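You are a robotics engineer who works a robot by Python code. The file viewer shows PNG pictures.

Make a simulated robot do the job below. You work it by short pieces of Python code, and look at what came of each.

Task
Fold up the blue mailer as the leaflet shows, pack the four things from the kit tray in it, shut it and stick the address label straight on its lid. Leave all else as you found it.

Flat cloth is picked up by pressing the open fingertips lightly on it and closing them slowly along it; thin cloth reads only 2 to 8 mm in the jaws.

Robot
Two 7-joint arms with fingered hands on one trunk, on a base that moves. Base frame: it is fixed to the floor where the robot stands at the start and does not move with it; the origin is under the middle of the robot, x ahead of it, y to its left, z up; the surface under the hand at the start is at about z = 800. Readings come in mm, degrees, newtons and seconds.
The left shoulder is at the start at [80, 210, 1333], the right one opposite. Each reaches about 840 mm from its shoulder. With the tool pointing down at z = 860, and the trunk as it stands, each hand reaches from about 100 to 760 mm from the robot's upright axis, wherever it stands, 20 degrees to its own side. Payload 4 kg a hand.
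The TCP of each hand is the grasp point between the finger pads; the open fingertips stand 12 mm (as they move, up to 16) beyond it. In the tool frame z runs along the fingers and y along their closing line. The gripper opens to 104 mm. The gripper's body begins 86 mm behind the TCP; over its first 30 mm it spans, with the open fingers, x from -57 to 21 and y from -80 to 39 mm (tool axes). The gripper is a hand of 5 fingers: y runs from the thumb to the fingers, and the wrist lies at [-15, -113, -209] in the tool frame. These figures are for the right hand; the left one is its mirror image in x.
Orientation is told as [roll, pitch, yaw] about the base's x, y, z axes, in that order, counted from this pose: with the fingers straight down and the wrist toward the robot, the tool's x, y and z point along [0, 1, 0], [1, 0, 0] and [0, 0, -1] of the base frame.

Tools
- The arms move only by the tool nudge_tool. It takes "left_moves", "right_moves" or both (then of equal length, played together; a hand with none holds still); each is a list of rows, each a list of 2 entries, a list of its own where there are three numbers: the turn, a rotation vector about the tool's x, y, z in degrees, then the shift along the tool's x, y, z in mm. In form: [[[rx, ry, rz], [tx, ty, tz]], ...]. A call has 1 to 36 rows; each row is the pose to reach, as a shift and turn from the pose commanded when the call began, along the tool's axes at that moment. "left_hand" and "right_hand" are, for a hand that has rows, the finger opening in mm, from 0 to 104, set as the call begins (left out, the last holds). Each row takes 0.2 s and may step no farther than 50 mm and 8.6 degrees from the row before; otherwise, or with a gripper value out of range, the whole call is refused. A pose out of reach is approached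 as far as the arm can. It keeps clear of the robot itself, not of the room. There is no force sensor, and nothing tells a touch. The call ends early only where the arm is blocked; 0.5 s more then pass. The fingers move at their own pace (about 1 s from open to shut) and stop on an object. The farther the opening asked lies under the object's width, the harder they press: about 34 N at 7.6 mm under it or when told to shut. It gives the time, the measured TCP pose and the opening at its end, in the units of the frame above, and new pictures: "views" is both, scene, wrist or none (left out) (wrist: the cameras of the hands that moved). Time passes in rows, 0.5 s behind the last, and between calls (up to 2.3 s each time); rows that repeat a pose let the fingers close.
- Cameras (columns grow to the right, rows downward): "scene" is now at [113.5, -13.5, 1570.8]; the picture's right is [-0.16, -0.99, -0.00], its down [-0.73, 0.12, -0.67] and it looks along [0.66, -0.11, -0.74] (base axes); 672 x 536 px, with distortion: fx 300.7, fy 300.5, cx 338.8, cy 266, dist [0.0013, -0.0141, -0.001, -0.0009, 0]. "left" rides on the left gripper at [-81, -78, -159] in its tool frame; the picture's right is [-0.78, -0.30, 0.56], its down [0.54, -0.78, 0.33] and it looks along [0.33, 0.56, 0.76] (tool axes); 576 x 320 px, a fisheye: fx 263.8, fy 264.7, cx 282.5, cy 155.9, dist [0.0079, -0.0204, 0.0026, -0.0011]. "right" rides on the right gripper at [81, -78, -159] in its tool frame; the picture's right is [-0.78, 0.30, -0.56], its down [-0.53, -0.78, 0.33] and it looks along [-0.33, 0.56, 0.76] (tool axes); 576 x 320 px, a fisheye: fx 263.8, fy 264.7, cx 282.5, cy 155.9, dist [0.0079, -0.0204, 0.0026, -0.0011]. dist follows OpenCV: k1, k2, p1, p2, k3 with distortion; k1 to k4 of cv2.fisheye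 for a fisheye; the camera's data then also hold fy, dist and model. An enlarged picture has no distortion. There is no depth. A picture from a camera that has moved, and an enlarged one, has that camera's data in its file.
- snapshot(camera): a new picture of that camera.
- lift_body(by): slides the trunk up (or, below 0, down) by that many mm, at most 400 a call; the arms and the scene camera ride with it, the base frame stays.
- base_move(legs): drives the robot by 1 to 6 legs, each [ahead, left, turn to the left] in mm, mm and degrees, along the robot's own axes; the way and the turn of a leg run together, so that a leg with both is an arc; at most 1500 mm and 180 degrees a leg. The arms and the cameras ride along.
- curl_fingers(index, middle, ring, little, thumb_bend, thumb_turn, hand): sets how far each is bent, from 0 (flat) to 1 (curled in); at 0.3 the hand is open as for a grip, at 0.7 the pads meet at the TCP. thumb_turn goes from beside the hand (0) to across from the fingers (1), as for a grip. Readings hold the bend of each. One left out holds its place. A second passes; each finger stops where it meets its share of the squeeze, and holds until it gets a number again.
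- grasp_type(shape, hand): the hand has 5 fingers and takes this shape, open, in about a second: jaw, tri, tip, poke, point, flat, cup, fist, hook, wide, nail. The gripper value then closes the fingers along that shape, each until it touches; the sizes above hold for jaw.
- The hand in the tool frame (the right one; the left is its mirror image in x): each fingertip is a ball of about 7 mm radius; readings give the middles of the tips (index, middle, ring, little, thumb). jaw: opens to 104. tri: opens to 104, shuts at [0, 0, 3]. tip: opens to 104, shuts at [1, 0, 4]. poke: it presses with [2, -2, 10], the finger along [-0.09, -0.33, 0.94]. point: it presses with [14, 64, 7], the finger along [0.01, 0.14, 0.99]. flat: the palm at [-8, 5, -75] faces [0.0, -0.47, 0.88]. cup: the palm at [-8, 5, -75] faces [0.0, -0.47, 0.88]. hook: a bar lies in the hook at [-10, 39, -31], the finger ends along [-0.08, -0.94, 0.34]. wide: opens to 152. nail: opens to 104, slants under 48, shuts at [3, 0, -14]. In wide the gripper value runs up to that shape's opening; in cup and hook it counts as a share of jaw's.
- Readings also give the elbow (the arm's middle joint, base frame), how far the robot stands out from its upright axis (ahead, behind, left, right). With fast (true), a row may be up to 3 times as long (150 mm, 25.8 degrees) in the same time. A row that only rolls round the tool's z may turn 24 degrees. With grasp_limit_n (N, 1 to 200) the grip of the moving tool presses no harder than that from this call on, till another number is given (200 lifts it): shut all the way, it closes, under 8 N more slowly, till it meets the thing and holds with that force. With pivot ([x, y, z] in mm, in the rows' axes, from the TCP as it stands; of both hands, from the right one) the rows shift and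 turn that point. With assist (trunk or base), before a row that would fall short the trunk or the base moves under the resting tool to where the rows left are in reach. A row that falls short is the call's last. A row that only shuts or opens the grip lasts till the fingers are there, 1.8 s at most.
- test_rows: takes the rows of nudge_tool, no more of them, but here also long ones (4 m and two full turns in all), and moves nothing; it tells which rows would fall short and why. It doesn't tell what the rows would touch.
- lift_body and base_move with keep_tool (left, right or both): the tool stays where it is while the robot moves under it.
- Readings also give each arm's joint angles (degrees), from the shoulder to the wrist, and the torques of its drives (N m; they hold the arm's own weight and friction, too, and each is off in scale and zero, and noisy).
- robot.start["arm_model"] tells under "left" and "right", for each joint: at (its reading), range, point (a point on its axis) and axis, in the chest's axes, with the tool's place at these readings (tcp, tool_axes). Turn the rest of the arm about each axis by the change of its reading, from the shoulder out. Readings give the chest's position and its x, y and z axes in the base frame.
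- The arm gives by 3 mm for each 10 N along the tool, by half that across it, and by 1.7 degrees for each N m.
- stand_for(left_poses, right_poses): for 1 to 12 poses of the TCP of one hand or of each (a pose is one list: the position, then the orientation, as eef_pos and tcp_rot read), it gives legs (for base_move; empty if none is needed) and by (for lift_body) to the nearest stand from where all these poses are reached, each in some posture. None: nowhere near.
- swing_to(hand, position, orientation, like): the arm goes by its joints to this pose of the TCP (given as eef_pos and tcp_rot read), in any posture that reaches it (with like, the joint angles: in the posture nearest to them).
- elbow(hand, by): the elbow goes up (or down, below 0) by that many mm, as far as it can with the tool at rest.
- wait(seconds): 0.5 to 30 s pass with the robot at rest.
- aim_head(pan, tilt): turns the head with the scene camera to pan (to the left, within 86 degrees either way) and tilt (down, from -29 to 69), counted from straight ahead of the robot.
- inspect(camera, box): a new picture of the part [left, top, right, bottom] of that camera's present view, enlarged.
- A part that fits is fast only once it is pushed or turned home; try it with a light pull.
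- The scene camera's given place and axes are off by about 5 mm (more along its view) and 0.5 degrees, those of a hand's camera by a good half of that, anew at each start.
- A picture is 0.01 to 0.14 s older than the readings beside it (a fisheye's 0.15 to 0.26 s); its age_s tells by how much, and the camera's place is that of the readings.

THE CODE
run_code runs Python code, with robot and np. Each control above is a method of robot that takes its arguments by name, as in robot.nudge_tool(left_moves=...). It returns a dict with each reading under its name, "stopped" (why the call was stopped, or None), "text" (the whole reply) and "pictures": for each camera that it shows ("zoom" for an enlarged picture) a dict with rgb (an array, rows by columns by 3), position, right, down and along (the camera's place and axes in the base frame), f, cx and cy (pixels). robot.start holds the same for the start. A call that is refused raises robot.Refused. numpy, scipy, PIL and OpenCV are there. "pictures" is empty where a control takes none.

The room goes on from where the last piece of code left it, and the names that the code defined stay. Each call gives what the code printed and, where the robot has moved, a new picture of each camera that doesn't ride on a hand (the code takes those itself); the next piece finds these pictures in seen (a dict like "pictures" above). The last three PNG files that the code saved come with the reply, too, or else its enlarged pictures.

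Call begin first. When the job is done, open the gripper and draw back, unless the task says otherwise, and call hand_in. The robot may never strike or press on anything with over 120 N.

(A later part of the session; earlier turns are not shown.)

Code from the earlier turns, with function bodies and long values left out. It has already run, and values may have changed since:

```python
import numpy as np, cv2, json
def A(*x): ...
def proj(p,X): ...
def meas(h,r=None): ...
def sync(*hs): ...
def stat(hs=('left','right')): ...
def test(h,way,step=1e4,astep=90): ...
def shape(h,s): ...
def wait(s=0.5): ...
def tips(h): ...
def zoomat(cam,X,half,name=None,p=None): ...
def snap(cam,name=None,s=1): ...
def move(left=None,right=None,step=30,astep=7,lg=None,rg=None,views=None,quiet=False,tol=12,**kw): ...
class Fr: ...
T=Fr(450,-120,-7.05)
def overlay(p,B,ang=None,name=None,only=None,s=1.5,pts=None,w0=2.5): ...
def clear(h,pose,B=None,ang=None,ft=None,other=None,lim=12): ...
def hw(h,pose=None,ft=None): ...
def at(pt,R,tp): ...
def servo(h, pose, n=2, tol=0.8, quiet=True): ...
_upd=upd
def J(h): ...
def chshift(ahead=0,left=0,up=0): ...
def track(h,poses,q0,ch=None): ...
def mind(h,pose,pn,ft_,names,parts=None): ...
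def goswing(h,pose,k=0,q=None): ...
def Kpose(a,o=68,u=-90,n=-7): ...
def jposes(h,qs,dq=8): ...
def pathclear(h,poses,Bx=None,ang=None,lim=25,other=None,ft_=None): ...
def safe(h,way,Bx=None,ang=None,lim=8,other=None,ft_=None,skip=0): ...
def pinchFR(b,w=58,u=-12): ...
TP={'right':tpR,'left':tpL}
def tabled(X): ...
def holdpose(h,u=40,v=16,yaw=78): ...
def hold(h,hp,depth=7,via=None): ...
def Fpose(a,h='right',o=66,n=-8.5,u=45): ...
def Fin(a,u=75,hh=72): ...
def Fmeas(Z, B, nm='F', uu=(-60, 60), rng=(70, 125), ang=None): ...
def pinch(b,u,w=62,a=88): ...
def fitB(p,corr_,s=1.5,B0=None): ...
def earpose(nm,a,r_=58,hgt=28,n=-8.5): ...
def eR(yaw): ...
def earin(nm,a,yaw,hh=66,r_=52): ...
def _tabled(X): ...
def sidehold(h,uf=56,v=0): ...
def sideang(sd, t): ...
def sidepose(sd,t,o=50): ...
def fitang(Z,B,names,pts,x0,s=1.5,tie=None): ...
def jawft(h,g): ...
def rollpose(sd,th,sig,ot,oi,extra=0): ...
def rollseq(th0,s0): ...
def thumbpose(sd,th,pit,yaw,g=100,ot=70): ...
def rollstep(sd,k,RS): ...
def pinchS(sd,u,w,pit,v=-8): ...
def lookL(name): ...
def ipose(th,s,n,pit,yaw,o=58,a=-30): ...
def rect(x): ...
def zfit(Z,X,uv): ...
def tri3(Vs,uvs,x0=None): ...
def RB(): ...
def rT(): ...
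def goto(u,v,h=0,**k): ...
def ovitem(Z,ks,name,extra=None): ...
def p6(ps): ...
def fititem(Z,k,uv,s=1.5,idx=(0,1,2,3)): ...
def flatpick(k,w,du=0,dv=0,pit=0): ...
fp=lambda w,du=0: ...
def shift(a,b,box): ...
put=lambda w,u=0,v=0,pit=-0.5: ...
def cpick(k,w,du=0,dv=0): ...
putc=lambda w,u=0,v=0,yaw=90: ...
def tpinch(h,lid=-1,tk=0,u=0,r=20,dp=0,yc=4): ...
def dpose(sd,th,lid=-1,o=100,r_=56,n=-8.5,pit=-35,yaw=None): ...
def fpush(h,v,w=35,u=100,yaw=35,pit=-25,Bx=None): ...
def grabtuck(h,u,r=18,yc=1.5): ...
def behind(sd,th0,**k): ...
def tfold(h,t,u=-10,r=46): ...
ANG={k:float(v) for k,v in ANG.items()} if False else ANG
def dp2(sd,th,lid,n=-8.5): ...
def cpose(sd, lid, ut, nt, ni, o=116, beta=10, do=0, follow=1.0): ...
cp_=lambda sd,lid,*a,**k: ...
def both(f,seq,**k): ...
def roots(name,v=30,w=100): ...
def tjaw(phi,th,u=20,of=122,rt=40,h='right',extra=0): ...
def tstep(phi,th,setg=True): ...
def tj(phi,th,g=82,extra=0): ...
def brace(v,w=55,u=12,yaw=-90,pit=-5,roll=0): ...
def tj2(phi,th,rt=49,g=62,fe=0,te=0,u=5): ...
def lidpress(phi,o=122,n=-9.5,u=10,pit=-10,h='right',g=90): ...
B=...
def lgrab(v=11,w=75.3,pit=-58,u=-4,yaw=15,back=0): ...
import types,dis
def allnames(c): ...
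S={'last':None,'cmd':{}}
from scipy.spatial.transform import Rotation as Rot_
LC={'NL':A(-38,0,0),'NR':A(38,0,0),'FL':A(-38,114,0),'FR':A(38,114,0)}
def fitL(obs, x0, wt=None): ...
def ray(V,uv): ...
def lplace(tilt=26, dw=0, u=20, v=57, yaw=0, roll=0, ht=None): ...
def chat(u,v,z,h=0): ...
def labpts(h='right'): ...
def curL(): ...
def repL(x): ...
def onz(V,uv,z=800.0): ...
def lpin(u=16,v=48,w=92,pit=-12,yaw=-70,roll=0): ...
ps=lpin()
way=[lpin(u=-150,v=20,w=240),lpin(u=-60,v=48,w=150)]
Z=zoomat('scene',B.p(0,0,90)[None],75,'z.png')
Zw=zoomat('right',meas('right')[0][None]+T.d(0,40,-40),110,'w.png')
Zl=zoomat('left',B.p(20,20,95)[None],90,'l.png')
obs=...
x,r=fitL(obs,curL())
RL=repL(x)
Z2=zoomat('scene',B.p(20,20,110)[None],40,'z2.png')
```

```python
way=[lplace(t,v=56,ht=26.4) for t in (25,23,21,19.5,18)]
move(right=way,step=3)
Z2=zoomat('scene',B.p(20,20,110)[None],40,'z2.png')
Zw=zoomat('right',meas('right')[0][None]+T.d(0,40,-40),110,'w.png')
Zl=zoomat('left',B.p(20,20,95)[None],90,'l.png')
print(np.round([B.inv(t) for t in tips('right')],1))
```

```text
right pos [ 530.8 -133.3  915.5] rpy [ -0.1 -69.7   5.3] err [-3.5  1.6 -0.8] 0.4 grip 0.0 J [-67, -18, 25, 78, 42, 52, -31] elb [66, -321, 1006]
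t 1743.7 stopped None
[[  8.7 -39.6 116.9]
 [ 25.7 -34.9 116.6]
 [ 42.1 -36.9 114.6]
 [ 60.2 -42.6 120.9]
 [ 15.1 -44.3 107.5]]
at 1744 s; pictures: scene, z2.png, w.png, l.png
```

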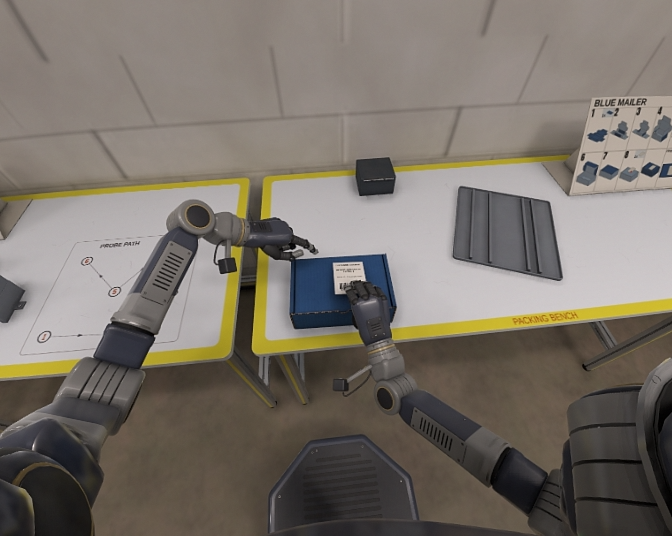

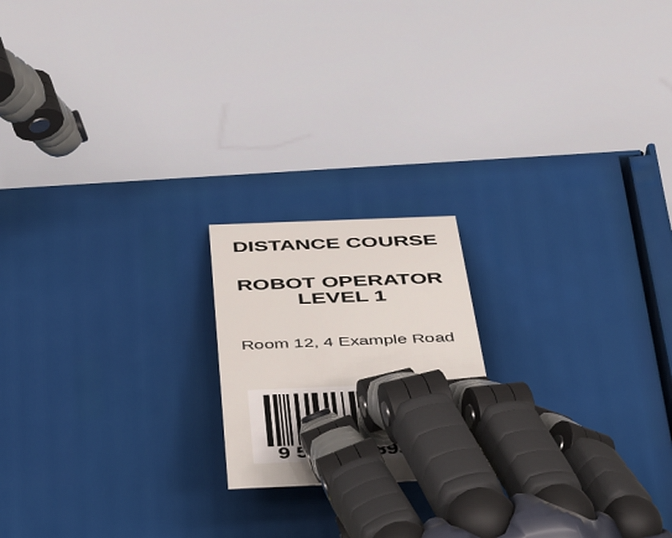

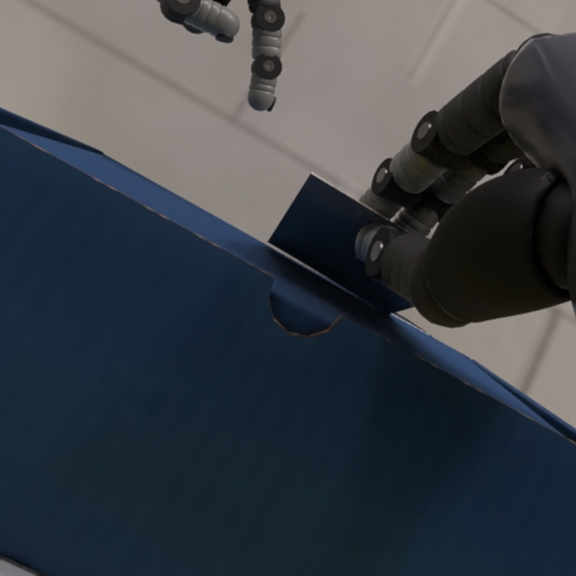

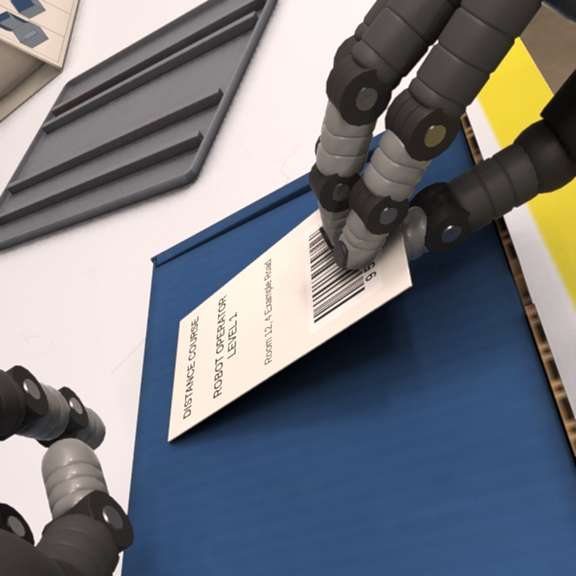

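```python
obs=[(Zw,'NL',(311,173)),(Zw,'FL',(269,241)),(Z2,'NL',(228,489)),(Z2,'FL',(209.5,224.5)),(Z2,'FR',(455.5,215.5))]
x,r=fitL(obs,curL()); print(r.round(1)); RL=repL(x)
print([B.inv(onz(Z2,uv,884)).round(1) for uv in [(209.5,224.5),(455.5,215.5),(0,189),(622,151.5)]])
wait(0.5); stat()
```

```text
[ 0.1  0.2  0.5  0.1 -0.1 -0.  -0.1  0.1 -0.  -0. ]
{'NL': [-17.7, -54.0, 117.0], 'NR': [58.3, -54.9, 115.3], 'FL': [-17.2, 56.5, 89.0], 'FR': [58.8, 55.6, 87.2]}
yaw,tilt,roll in B [ -0.3 -14.2   1.4]
[array([-16.9,  60.3,  84. ]), array([59.3, 58. , 84. ]), array([-81.5,  78.9,  84. ]), array([114.5,  79.1,  84. ])]
left pos [634.2 -10.5 936.9] rpy [ -0.4 -12.3 -78.6] err [ 0.   0.1 -0.1] 0.0 grip 0.0 J [31, 44, -53, 70, 75, -69, -58] elb [355, 282, 1061]
right pos [ 530.8 -133.5  915.6] rpy [ -0.1 -69.7   5.3] err [-3.5  1.4 -0.7] 0.4 grip 0.0 J [-67, -18, 25, 78, 42, 52, -31] elb [66, -321, 1006]
t 1744.2 stopped None
at 1744 s; pictures: scene
```

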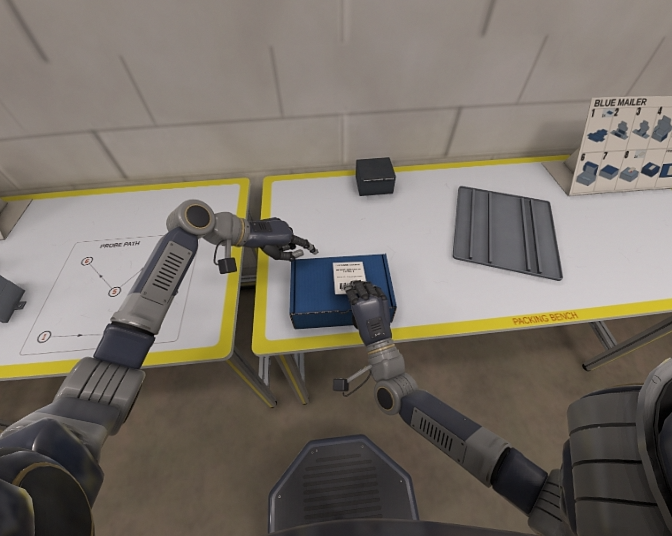

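```python
way=[lplace(t,v=56.5,ht=26.4) for t in (16.8,15.6,14.5)]
move(right=way,step=3)
print(np.round([B.inv(t) for t in tips('right')],1))
way=[lpin(u=17,v=47,w=135),lpin(u=17,v=47,w=104)]
safe('left',way,B,ANG,lim=8,other=hw('right'))
move(left=way,step=15); servo('left',way[-1],tol=0.5)
print(np.round(B.inv(tips('left')[0]),1))
Z2=zoomat('scene',B.p(20,10,100)[None],40,'z2.png')
Zw=zoomat('right',meas('right')[0][None]+T.d(0,40,-40),110,'w.png')
Zl=zoomat('left',B.p(20,20,95)[None],110,'l.png')
```

```text
right pos [ 532.  -134.1  910.5] rpy [  0.  -69.7   5.1] err [-1.1  0.6  0. ] 0.4 grip 0.0 J [-67, -17, 25, 77, 42, 53, -30] elb [65, -321, 1004]
t 1745.1 stopped None
[[  8.4 -38.3 112.4]
 [ 26.4 -33.6 111.6]
 [ 42.7 -35.6 109.6]
 [ 60.8 -41.4 115.8]
 [ 14.9 -43.9 101.1]]
left pos [620.8 -85.6 888.4] rpy [  0.1 -11.9 -78.7] err [-0.1  0.  -2.1] 0.2 grip 0.0 J [20, 41, -55, 64, 72, -58, -56] elb [360, 247, 1051]
t 1747.3 stopped None
[ 17.5  46.3 104.5]
at 1748 s; pictures: scene, z2.png, w.png, l.png
```

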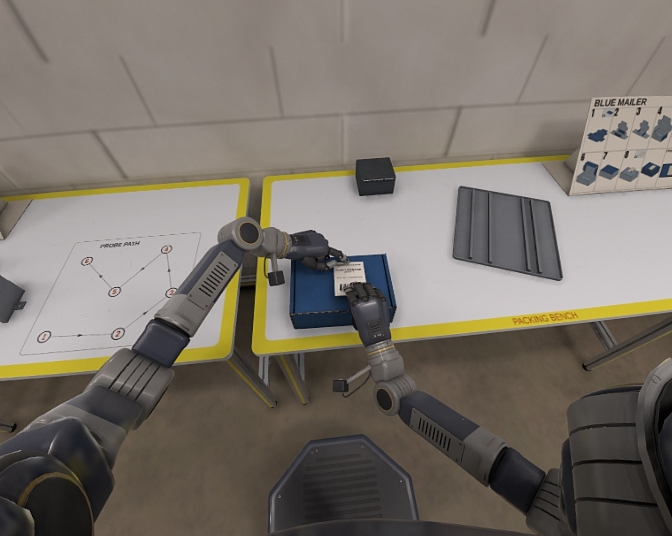

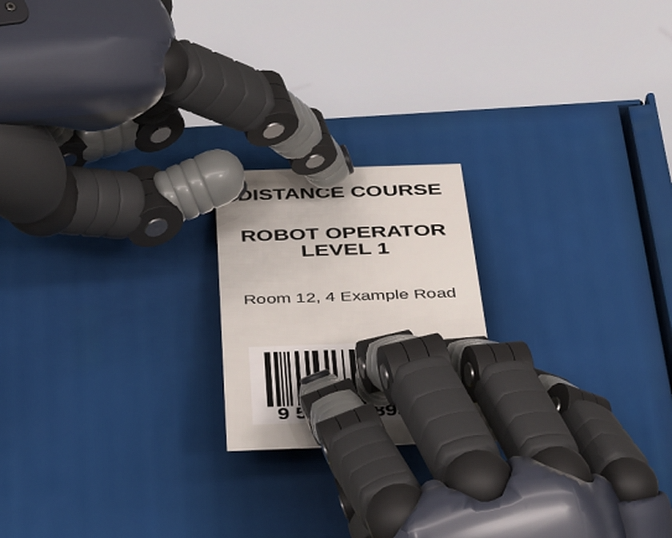

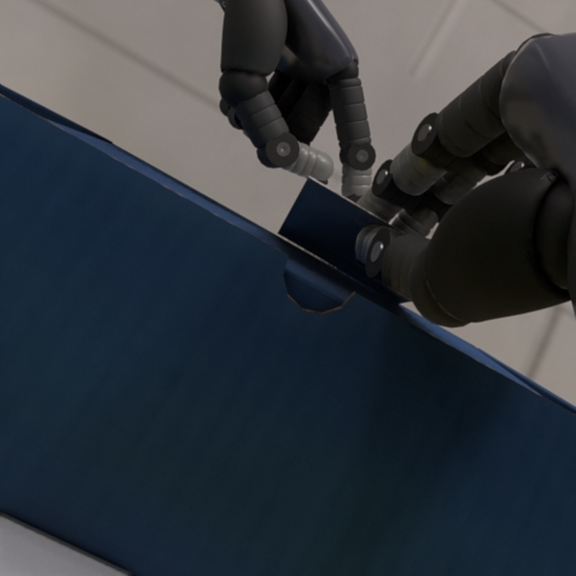

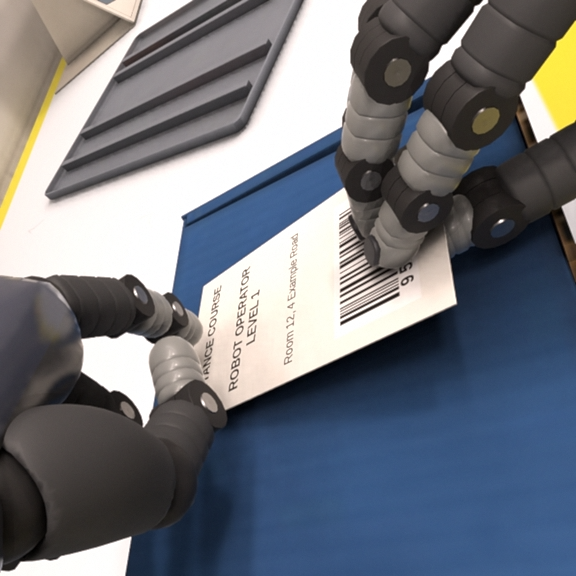

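```python
a=B.inv(onz(Z2,(226,451),800+108)); b=B.inv(onz(Z2,(217,215),800+89)); print(a,b,np.degrees(np.arctan2(a[0]-b[0],b[1]-a[1])))
print(B.inv(onz(Z2,(461,164),885)))
for w in (98,95,93,91,89):
    move(left=lpin(u=17,v=47,w=w),quiet=True)
    print(w,np.round(B.inv(tips('left')[0]),1),np.round(meas('left')[0]-S['cmd']['left'][0],1),S['last']['left_joint torques'],S['last']['left_fingertips'][0], np.round(B.inv(tips('right')[4]),1))
Z2=zoomat('scene',B.p(20,10,100)[None],40,'z2.png')
Zl=zoomat('left',B.p(20,20,95)[None],110,'l.png')
```

```text
[-18.1 -52.8 108. ] [-15.5  40.8  89. ] -1.612509308588769
[61.1 57.4 85. ]
98 [19.9 48.3 97.4] [ 0.9 -2.1  0.3] [-0.15, 11.13, 2.46, 5.25, 0.76, 0.57, -0.03] [-13.9, 63.5, 0.5] [ 16.1 -42.8 101.6]
95 [19.2 48.6 94.5] [ 1.3 -1.4  0.4] [-0.08, 10.83, 2.39, 5.09, 0.78, 0.46, -0.04] [-13.9, 63.5, 0.5] [ 16.1 -42.9 101.6]
93 [18.8 47.6 94.7] [ 1.6 -1.8  1.4] [-0.23, 10.35, 1.98, 4.79, 0.68, 0.31, -0.1] [-14.9, 62.7, -0.8] [ 16.3 -42.3 101.5]
91 [19.1 47.7 94.1] [ 0.3 -0.5  2.2] [-0.2, 9.65, 1.47, 3.88, 0.4, 0.23, -0.14] [-13.9, 64.6, -0.5] [ 16.4 -42.4 101.4]
89 [19.3 46.1 92.6] [-1.4 -0.5  2.6] [-0.33, 8.99, 0.89, 3.69, 0.24, -0.02, -0.17] [-13.9, 64.6, -0.5] [ 16.3 -42.4 101.4]
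at 1751 s; pictures: scene, z2.png, l.png
```

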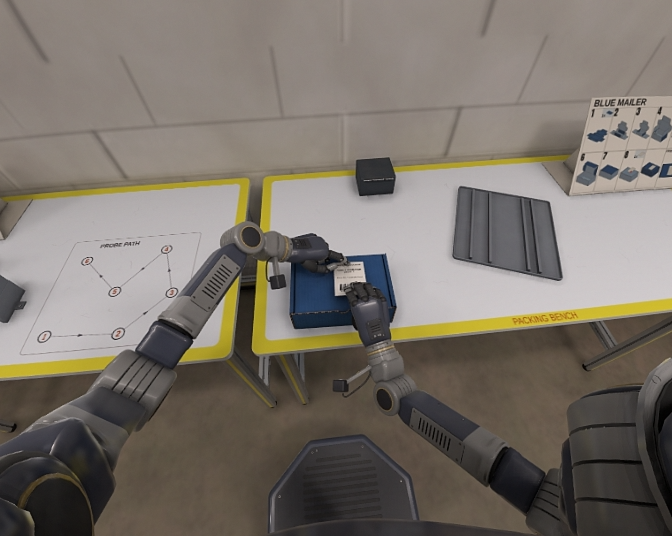

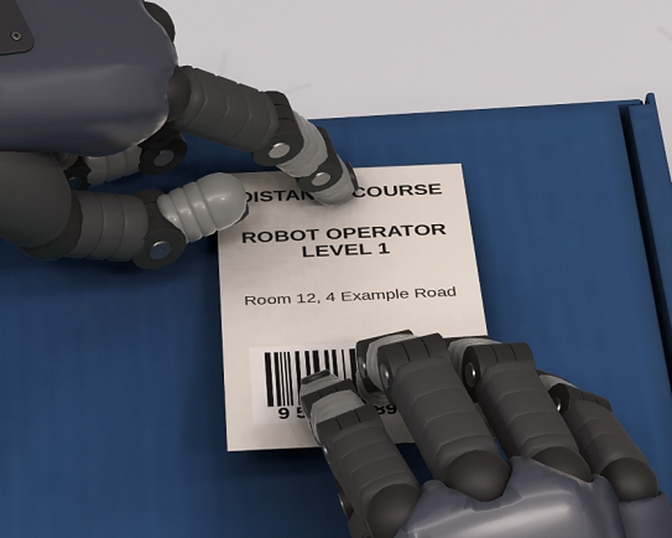

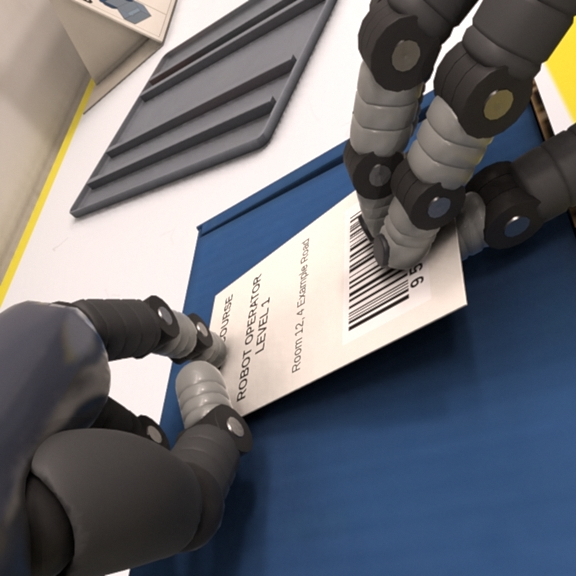

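```python
def rotabout(pose,c,deg):
    Rz=Rot_.from_euler('z',deg,degrees=True).as_matrix(); return c+Rz@(pose[0]-c),Rz@pose[1]
def edgefit(V,p0,p1,n=25,half=7,z=885):
    # sub-pixel light/blue edge between two picture points
    from scipy.ndimage import map_coordinates
    g=np.asarray(V['rgb'],float)[...,0]; p0=np.array(p0,float); p1=np.array(p1,float); d=(p1-p0)/np.linalg.norm(p1-p0); nn=A(-d[1],d[0],0)[:2]
    pts=[]
    for t in np.linspace(0,1,n):
        c=p0+t*(p1-p0); s=np.arange(-half,half+.01,0.25); q=c+s[:,None]*nn
        pr=map_coordinates(g,[q[:,1],q[:,0]],order=1); gr=np.abs(np.gradient(pr)); gr=np.where(gr>0.4*gr.max(),gr,0); pts.append(c+nn*(gr*s).sum()/gr.sum())
    pts=np.array(pts); m=pts.mean(0); u_,s_,vt=np.linalg.svd(pts-m); e=vt[0]*np.sign(vt[0]@d)
    return m+e*((p0-m)@e), m+e*((p1-m)@e)
pr=rotabout(S['cmd']['right'],B.p(19,47,90),1.6)
move(right=pr)
Z2=zoomat('scene',B.p(20,10,100)[None],40,'z2.png')
```

```text
right pos [ 530.9 -134.5  910.2] rpy [ -0.3 -69.5   7.2] err [-1.8  2.6 -0.3] 0.4 grip 0.0 J [-68, -18, 26, 77, 40, 51, -28] elb [68, -325, 1002]
t 1751.5 stopped None
at 1751 s; pictures: scene, z2.png
```

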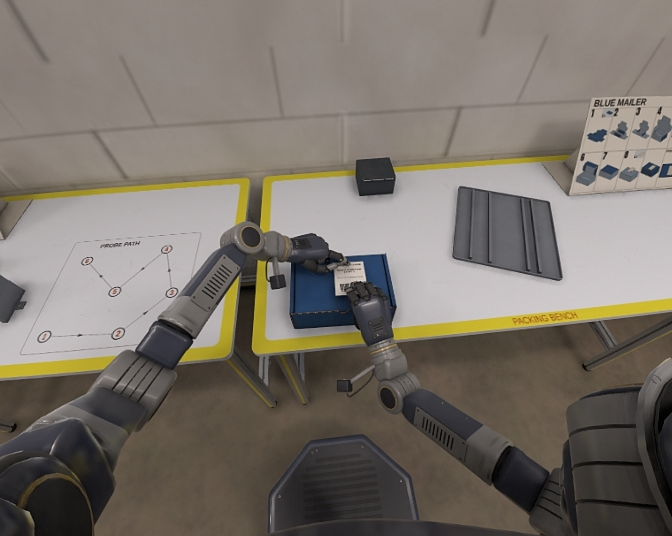

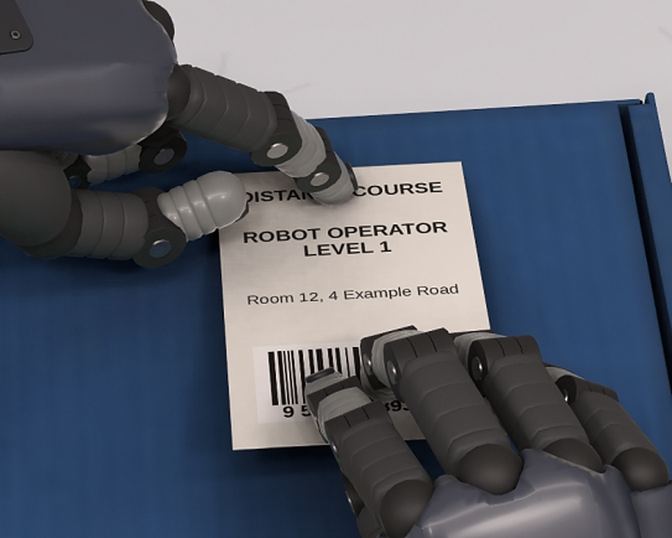

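```python
def edir(V,p0,p1,w0,w1,nm=''):
    a,b=edgefit(V,p0,p1); a=B.inv(onz(V,a,800+w0)); b=B.inv(onz(V,b,800+w1)); d=b-a; an=(np.degrees(np.arctan2(d[1],d[0]))+45)%90-45
    print(nm,a.round(1),b.round(1),round(an,2)); return an
edir(Z2,(219,245),(232,440),91,108,'left');edir(Z2,(365,166),(455,162),85,85,'far');edir(Z2,(330,118),(615,102),85,85,'lid back');edir(Z2,(463,175),(488,320),86,98,'right');edir(Z2,(240,450),(320,445),109,109,'near')
```

```text
left [-15.5  28.   91. ] [-16.3 -49.8 108. ] -0.6
far [31.5 58.6 85. ] [59.4 58.3 85. ] -0.55
lid back [22.3 78.5 85. ] [112.4  78.6  85. ] 0.12
right [61.2 52.2 86. ] [60.7 -9.2 98. ] -0.44
near [-14.2 -53.4 109. ] [  7.9 -53.6 109. ] -0.53
at 1751 s; pictures: none, as the robot has not moved
```

```python
pr=rotabout(S['cmd']['right'],B.p(19,47,90),0.6)
move(right=pr)
r=_upd(robot.curl_fingers(index=0.58,middle=0.58,ring=0.58,little=0.58,hand='right'),[]) if False else robot.curl_fingers(index=0.58,middle=0.58,ring=0.58,little=0.58,hand='right')
S['last']=r; stat(); print(r['right_bend'],np.round([B.inv(t) for t in tips('right')],1))
Z2=zoomat('scene',B.p(20,10,100)[None],40,'z2.png')
Zl=zoomat('left',B.p(20,0,95)[None],110,'l.png')
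```

```text
right pos [ 530.2 -135.1  910.4] rpy [ -0.5 -69.7   7.6] err [-2.4  2.9 -0.1] 0.7 grip 0.0 J [-68, -18, 27, 77, 39, 51, -27] elb [68, -327, 1006]
t 1752.1 stopped None
left pos [621.3 -87.  879. ] rpy [  0.2 -12.8 -78.7] err [ 0.4 -1.4  3.5] 0.8 grip 0.0 J [20, 40, -54, 62, 73, -56, -59] elb [358, 244, 1052]
right pos [ 531.1 -137.7  910. ] rpy [ -0.3 -69.7   7.6] err [-1.5  0.3 -0.5] 0.5 grip 7.4 J [-68, -18, 27, 77, 39, 51, -27] elb [68, -327, 1006]
t 1753.4 stopped None
[0.65, 0.65, 0.64, 0.69, 0.69, 1.0] [[ 11.8 -35.2 120.5]
 [ 27.4 -30.8 121.2]
 [ 44.7 -28.6 121.9]
 [ 63.1 -36.9 124.6]
 [ 18.5 -42.8 100.3]]
at 1753 s; pictures: scene, z2.png, l.png
```

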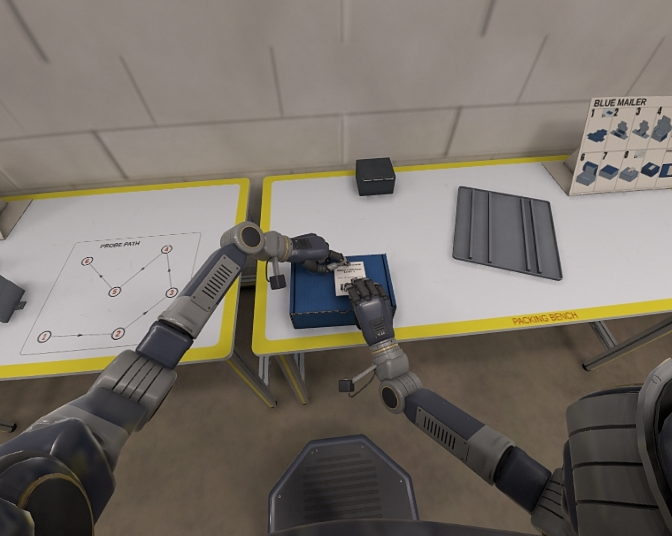

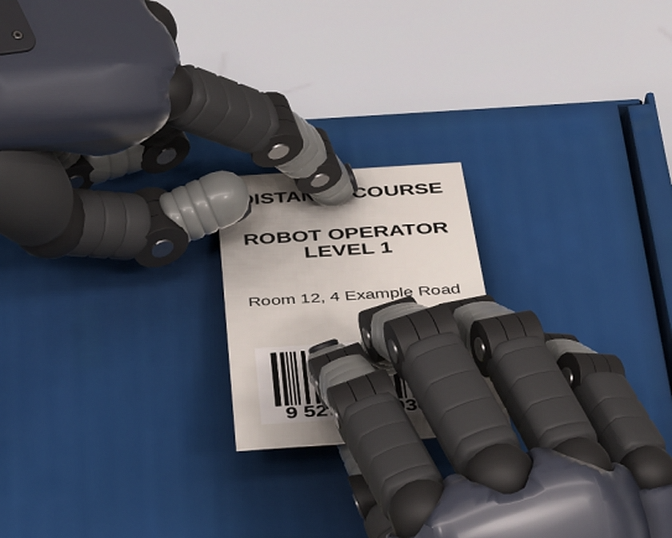

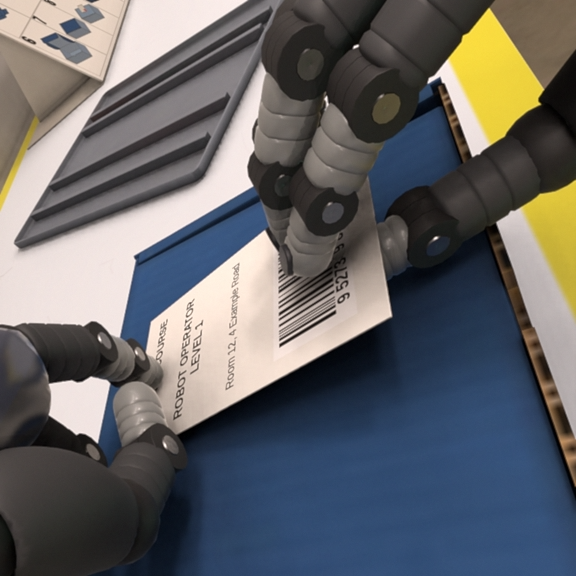

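```python
edir(Z2,(221,245),(235,440),91,108,'left');edir(Z2,(365,166),(455,162),85,85,'far')
p0,R0=S['cmd']['right']
wr=[(p0+B.d(0,-d,0),R0) for d in (3,6,9,12)]
wl=[lpin(u=17,v=47,w=w) for w in (88.7,88.4,88.2,88)]
move(left=wl,right=wr,step=4)
print(np.round([B.inv(t) for t in tips('right')],1))
Z2=zoomat('scene',B.p(20,10,100)[None],40,'z2.png')
Zl=zoomat('left',B.p(20,0,95)[None],110,'l.png')
```

```text
left [-15.2  28.   91. ] [-15.3 -49.8 108. ] -0.04
far [31.5 58.1 85. ] [59.5 58.1 85. ] 0.1
NOTE: ['stopped in row 13 (left hand): the arm was blocked; the commanded pose is now the measured one']
STOPPED: stopped in row 13 (left hand): the arm was blocked; the commanded pose is now the measured one ['left', 'right']
left pos [ 638.8 -115.   882.7] rpy [  0.3 -55.  -73.7] err [10.6 21.3 57.2] 43.3 grip 0.0 J [9, 31, -28, 36, 122, -62, -120] elb [319, 200, 1021]
right pos [ 528.4 -136.9  910.7] rpy [  0.  -69.7   7.6] err [ 7.7 -0.7  0.2] 70.1 grip 20.8 J [-68, -18, 26, 77, 39, 52, -27] elb [65, -323, 1005]
t 1757.4 stopped stopped in row 13 (left hand): the arm was blocked; the commanded pose is now the measured one
Traceback (most recent call last):
  File "code262", line 5, in <module>
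    move(left=wl,right=wr,step=4)
    ~~~~^^^^^^^^^^^^^^^^^^^^^^^^^
RuntimeError: move fell short
at 1757 s; pictures: scene
```

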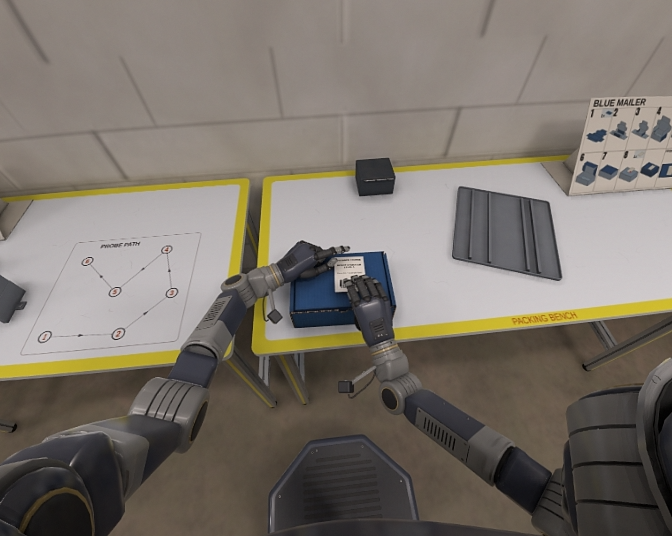

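```python
for k,f in list(globals().items()):
    if isinstance(f,types.FunctionType) and f.__globals__ is globals():
        n,c=allnames(f.__code__)
        u_=[nm for nm in ('R0','p0','wr','wl','pr','a','b','r','x','q','c','L','obs','way','ps','ch','out','tgt','TH','RL','Z2','Zl','Zw','G','W','Z','SC','o','d','s','X','e','t','u','v','z','w','p','R','k','f','n','nm','V','uv','uvs') if nm in f.__code__.co_names and nm not in ('p','d','R')]
        if u_: print(k,u_)
R0=np.array([[0,1,0],[1,0,0],[0,0,-1.]])
sync('left','right'); stat()
print(S['last']['left_joint torques'],S['last']['right_joint torques'])
print(np.round([B.inv(t) for t in tips('left')],1)); print(np.round([B.inv(t) for t in tips('right')],1))
Z=zoomat('scene',B.p(0,0,90)[None],75,'z.png')
Zw=snap('right','w.png',s=2)
Zl=snap('left','l.png',s=2)
```

```text
rpy2R ['R0']
R2rpy ['R0']
onz ['x']
fitB ['x', 'o']
carry ['o']
slotfit ['o']
fitang ['x']
zfit ['x']
tri3 ['x']
fititem ['x']
fitL ['x']
left pos [ 638.8 -115.   882.7] rpy [  0.3 -55.  -73.7] err [0. 0. 0.] 0.0 grip 0.0 J [9, 31, -28, 36, 122, -62, -120] elb [319, 200, 1021]
right pos [ 528.4 -136.9  910.7] rpy [  0.  -69.7   7.6] err [0. 0. 0.] 0.0 grip 20.8 J [-68, -18, 26, 77, 39, 52, -27] elb [65, -323, 1005]
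t 1757.4 stopped stopped in row 13 (left hand): the arm was blocked; the commanded pose is now the measured one
[0.64, 6.37, -0.08, 1.82, -0.5, 0.26, -0.32] [0.4, -0.33, 1.22, 6.13, -0.27, 1.22, 0.0]
[[ 19.2  63.3 132.6]
 [-69.5  47.3 110.8]
 [-82.1  58.2 110.2]
 [-89.5  68.1 113.2]
 [-15.6  42.8 116.5]]
[[  9.8 -32.2 133.9]
 [ 27.7 -30.4 131.3]
 [ 43.9 -29.8 133.8]
 [ 61.7 -34.5 139.4]
 [ 18.7 -45.4 103.1]]
at 1757 s; pictures: z.png, w.png, l.png
```

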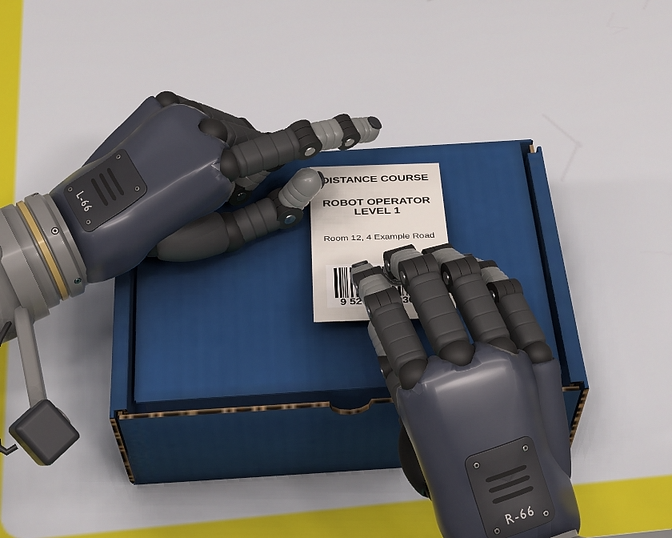

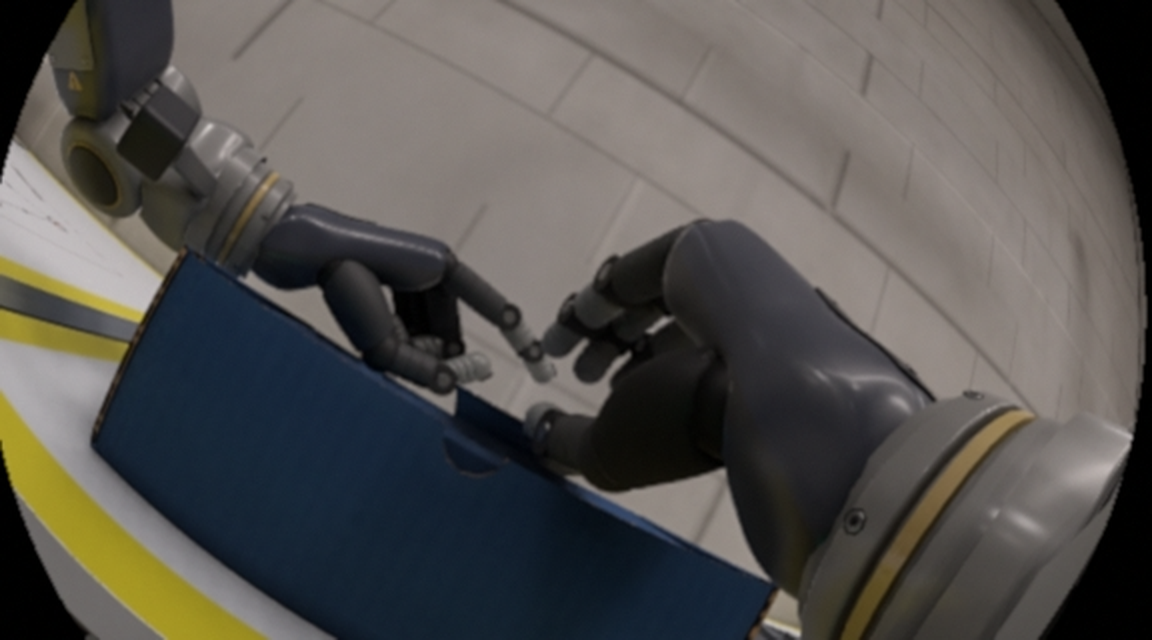

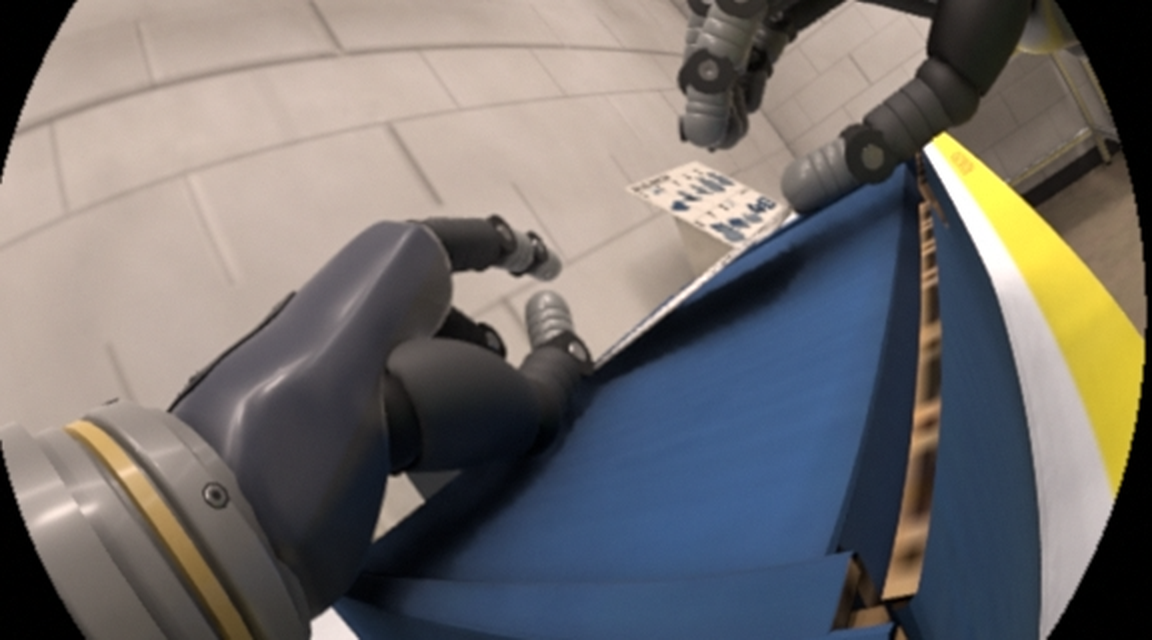

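```python
_p,_R=meas('left')
print(np.round(B.inv(_p+_R@A(15,-113,-209))),np.round(B.inv(_p+_R@A(-81,-78,-159))))
move(left=[(_p+A(0,0,8),_R),(_p+A(0,0,40),_R)],step=8)
print(S['last']['left_joint torques'],S['last']['right_joint torques'])
print(np.round([B.inv(t) for t in tips('right')],1))
Z=zoomat('scene',B.p(0,0,90)[None],75,'z.png')
Zw=zoomat('right',meas('right')[0][None]+T.d(0,20,-30),110,'w.png')
Zl=zoomat('left',B.p(20,-20,90)[None],110,'l.png')
```

```text
[-239.  -27.  110.] [-142.  -87.  110.]
left pos [ 636.9 -113.2  918.4] rpy [  0.4 -55.7 -74.1] err [-1.9  1.8 -4.3] 0.8 grip 0.0 J [12, 28, -29, 47, 118, -60, -112] elb [306, 206, 1016]
t 1759.5 stopped None
[-0.05, 10.86, 0.89, 5.56, 1.14, -0.65, -0.05] [0.08, 0.11, 1.46, 5.83, -0.38, 1.14, 0.06]
[[ 10.3 -32.  132.7]
 [ 28.2 -30.3 130.1]
 [ 44.4 -29.7 132.7]
 [ 62.2 -34.5 138.2]
 [ 19.1 -45.2 101.9]]
at 1760 s; pictures: scene, z.png, w.png, l.png
```

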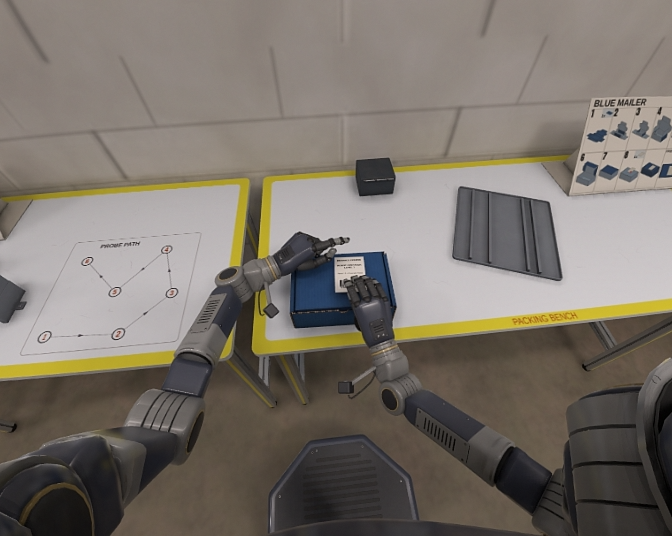

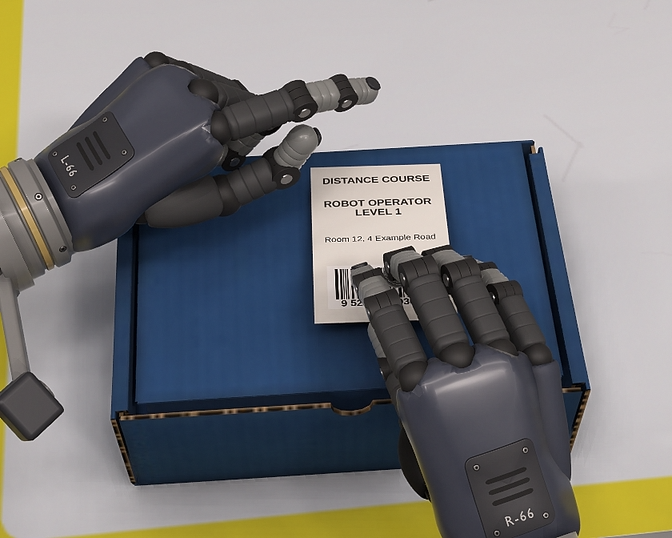

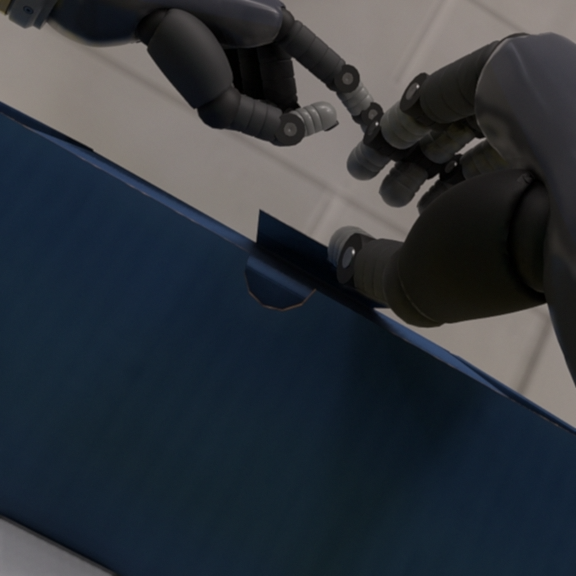

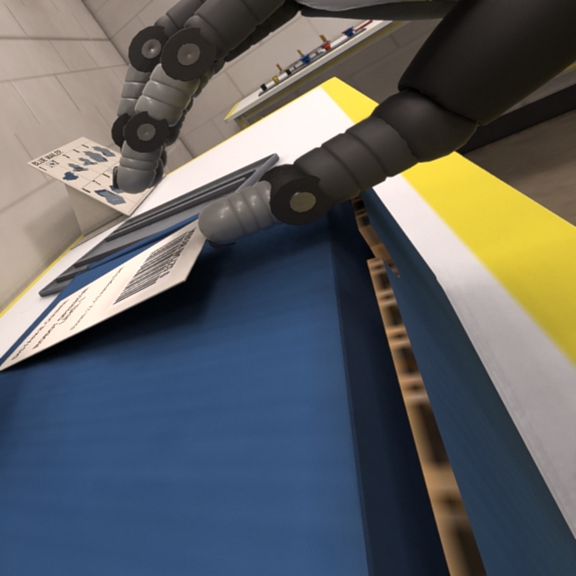

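```python
_way=[lpin(u=0,v=55,w=175,pit=-40),lpin(u=-70,v=70,w=170,pit=-12)]
safe('left',_way,B,ANG,lim=10,other=hw('right'))
move(left=_way,step=15,astep=5); servo('left',_way[-1])
Z=zoomat('scene',B.p(0,0,90)[None],75,'z.png')
overlay(Z,B,ANG,'o.png')
Z2=zoomat('scene',B.p(20,10,100)[None],40,'z2.png')
```

```text
left pos [656.8  -1.4 950.6] rpy [  0.1 -12.8 -79. ] err [-0.2  1.8 -5.9] 0.8 grip 0.0 J [29, 47, -50, 65, 77, -70, -61] elb [371, 282, 1075]
t 1762.3 stopped None
at 1764 s; pictures: scene, z.png, o.png, z2.png
```

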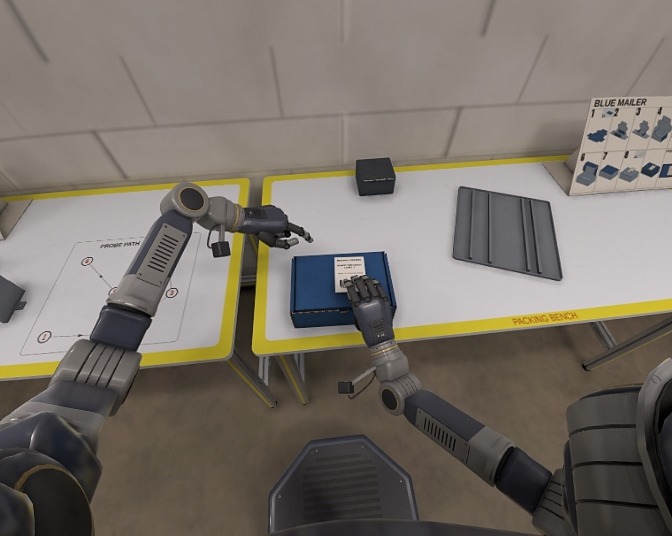

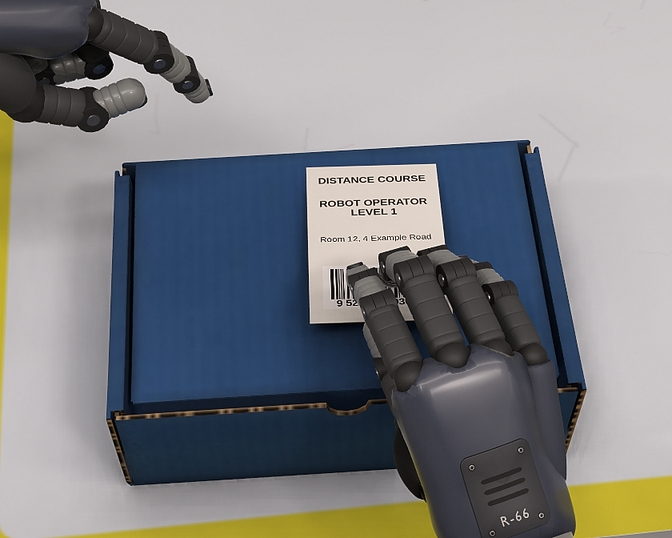

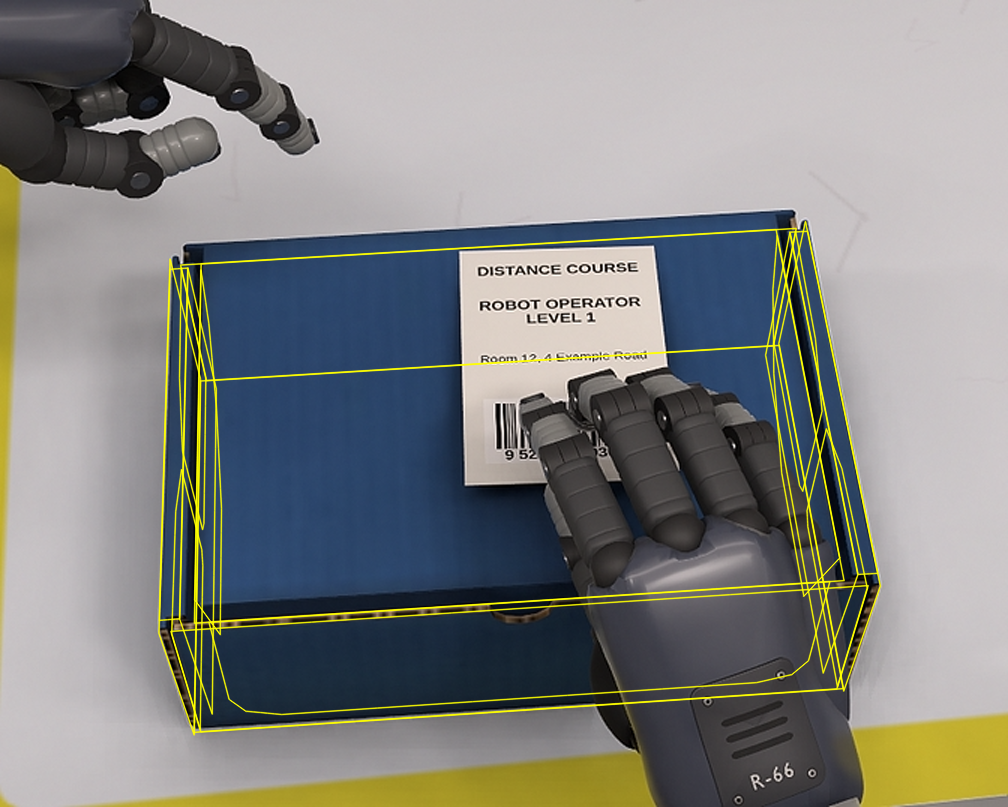

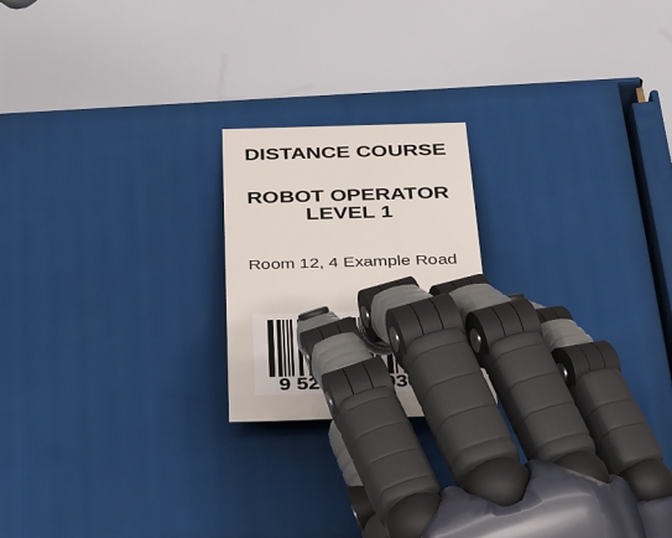

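```python
edir(Z2,(223,140),(229,410),86,101,'left');edir(Z2,(230,129),(458,123),85,85,'far');edir(Z2,(10,113),(610,80),84,84,'lid back');edir(Z2,(467,135),(482,265),86,92,'right');edir(Z2,(238,421),(322,420),102,102,'near')
for nm,uv,w in [('lid FL',(133,403),84),('lid F',(380,389),84),('lid BL',(136,163),84),('lid BR',(516,142),84),('front wall L',(120,419),84),('front wall',(320,406),84),('bottom L',(130,485),0),('bottom',(400,470),0)]:
    print(nm,B.inv(onz(Z,uv,800+w)).round(1))
```

```text
left [-12.3  72.3  86. ] [-16.6 -34.8 101. ] -2.32
far [-9.4 77.4 85. ] [62.  74.6 85. ] -2.28
lid back [-78.3  89.6  84. ] [112.3  89.1  84. ] -0.17
right [64.  68.5 86. ] [61.8 15.2 92. ] -2.36
near [-14.1 -39.4 102. ] [  9.4 -40.3 102. ] -2.29
lid FL [-111.3  -69.9   84. ]
lid F [ 17.9 -71.1  84. ]
lid BL [-111.9   88.8   84. ]
lid BR [114.   87.7  84. ]
front wall L [-117.9  -78.6   84. ]
front wall [-14.1 -78.7  84. ]
bottom L [-123.3  -77.2    0. ]
bottom [ 30.7 -79.2   0. ]
at 1764 s; pictures: none, as the robot has not moved
```

```python
_t=tips('right')[4]
Zw=zoomat('right',_t[None],45,'w.png')
Zl=zoomat('left',_t[None],45,'l.png')
print(B.inv(_t),proj(Zw,_t[None]),proj(Zl,_t[None]),B.inv(Zw['position']),B.inv(Zl['position']),Zw['f'],Zl['f'])
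```

```text
[ 18.9 -45.1 101.7] [[297.6 275.6]] [[240.8 332. ]] [  -8.9 -236.2   92. ] [-207.   -51.8  294.8] 1570.5 1085.5
at 1764 s; pictures: w.png, l.png
```

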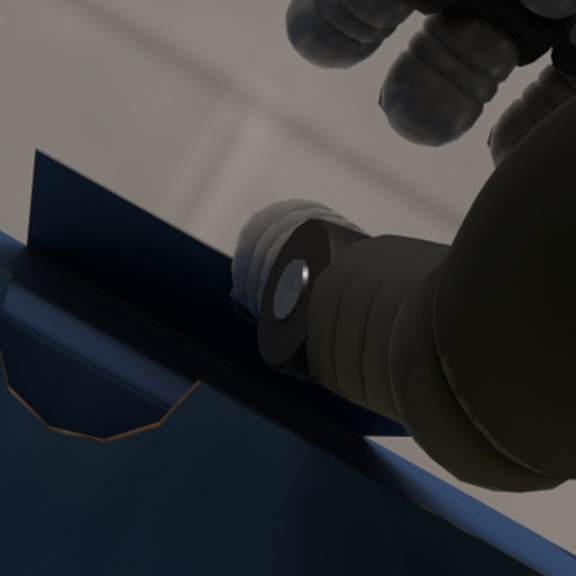

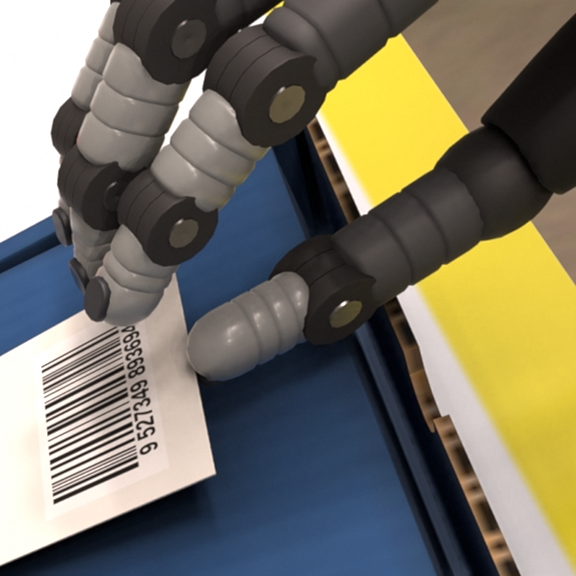

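```python
_way=[lpin(u=23.3,v=66,w=135),lpin(u=23.3,v=66,w=103)]
safe('left',_way,B,ANG,lim=8,other=hw('right'))
move(left=_way,step=15,quiet=True); servo('left',_way[-1],tol=0.5,n=3)
def lrep(tag=''):
    print(tag,'tip',np.round(B.inv(tips('left')[0]),1),'err',np.round(B.inv(meas('left')[0])-B.inv(S['cmd']['left'][0]),1),S['last']['left_joint torques'][1:4],'thumb',np.round(B.inv(tips('right')[4]),1))
lrep()
for _w in (99,96,94,92.5):
    move(left=lpin(u=23.3,v=66,w=_w),quiet=True); lrep(_w)
Z2=zoomat('scene',B.p(20,10,100)[None],40,'z2.png')
Zl=zoomat('left',B.p(20,10,95)[None],110,'l.png')
```

```text
tip [ 22.8  66.  102.7] err [0. 0. 0.] [12.62, 2.25, 4.85] thumb [ 19.1 -45.2 101.7]
99 tip [21.8 64.8 97.5] err [-0.5 -0.1 -0.7] [12.11, 2.22, 5.23] thumb [ 19.1 -45.2 101.8]
96 tip [22.8 64.8 94.4] err [ 0.6 -0.1 -0.9] [11.69, 2.39, 5.19] thumb [ 19.1 -45.2 101.7]
94 tip [22.3 65.4 92.2] err [ 0.1  0.5 -1.1] [12.51, 2.18, 4.87] thumb [ 19.1 -45.2 101.7]
92.5 tip [22.8 63.  93. ] err [-1.2 -2.7  0.5] [12.35, 2.17, 4.66] thumb [ 19.2 -45.3 101.7]
at 1771 s; pictures: scene, z2.png, l.png
```

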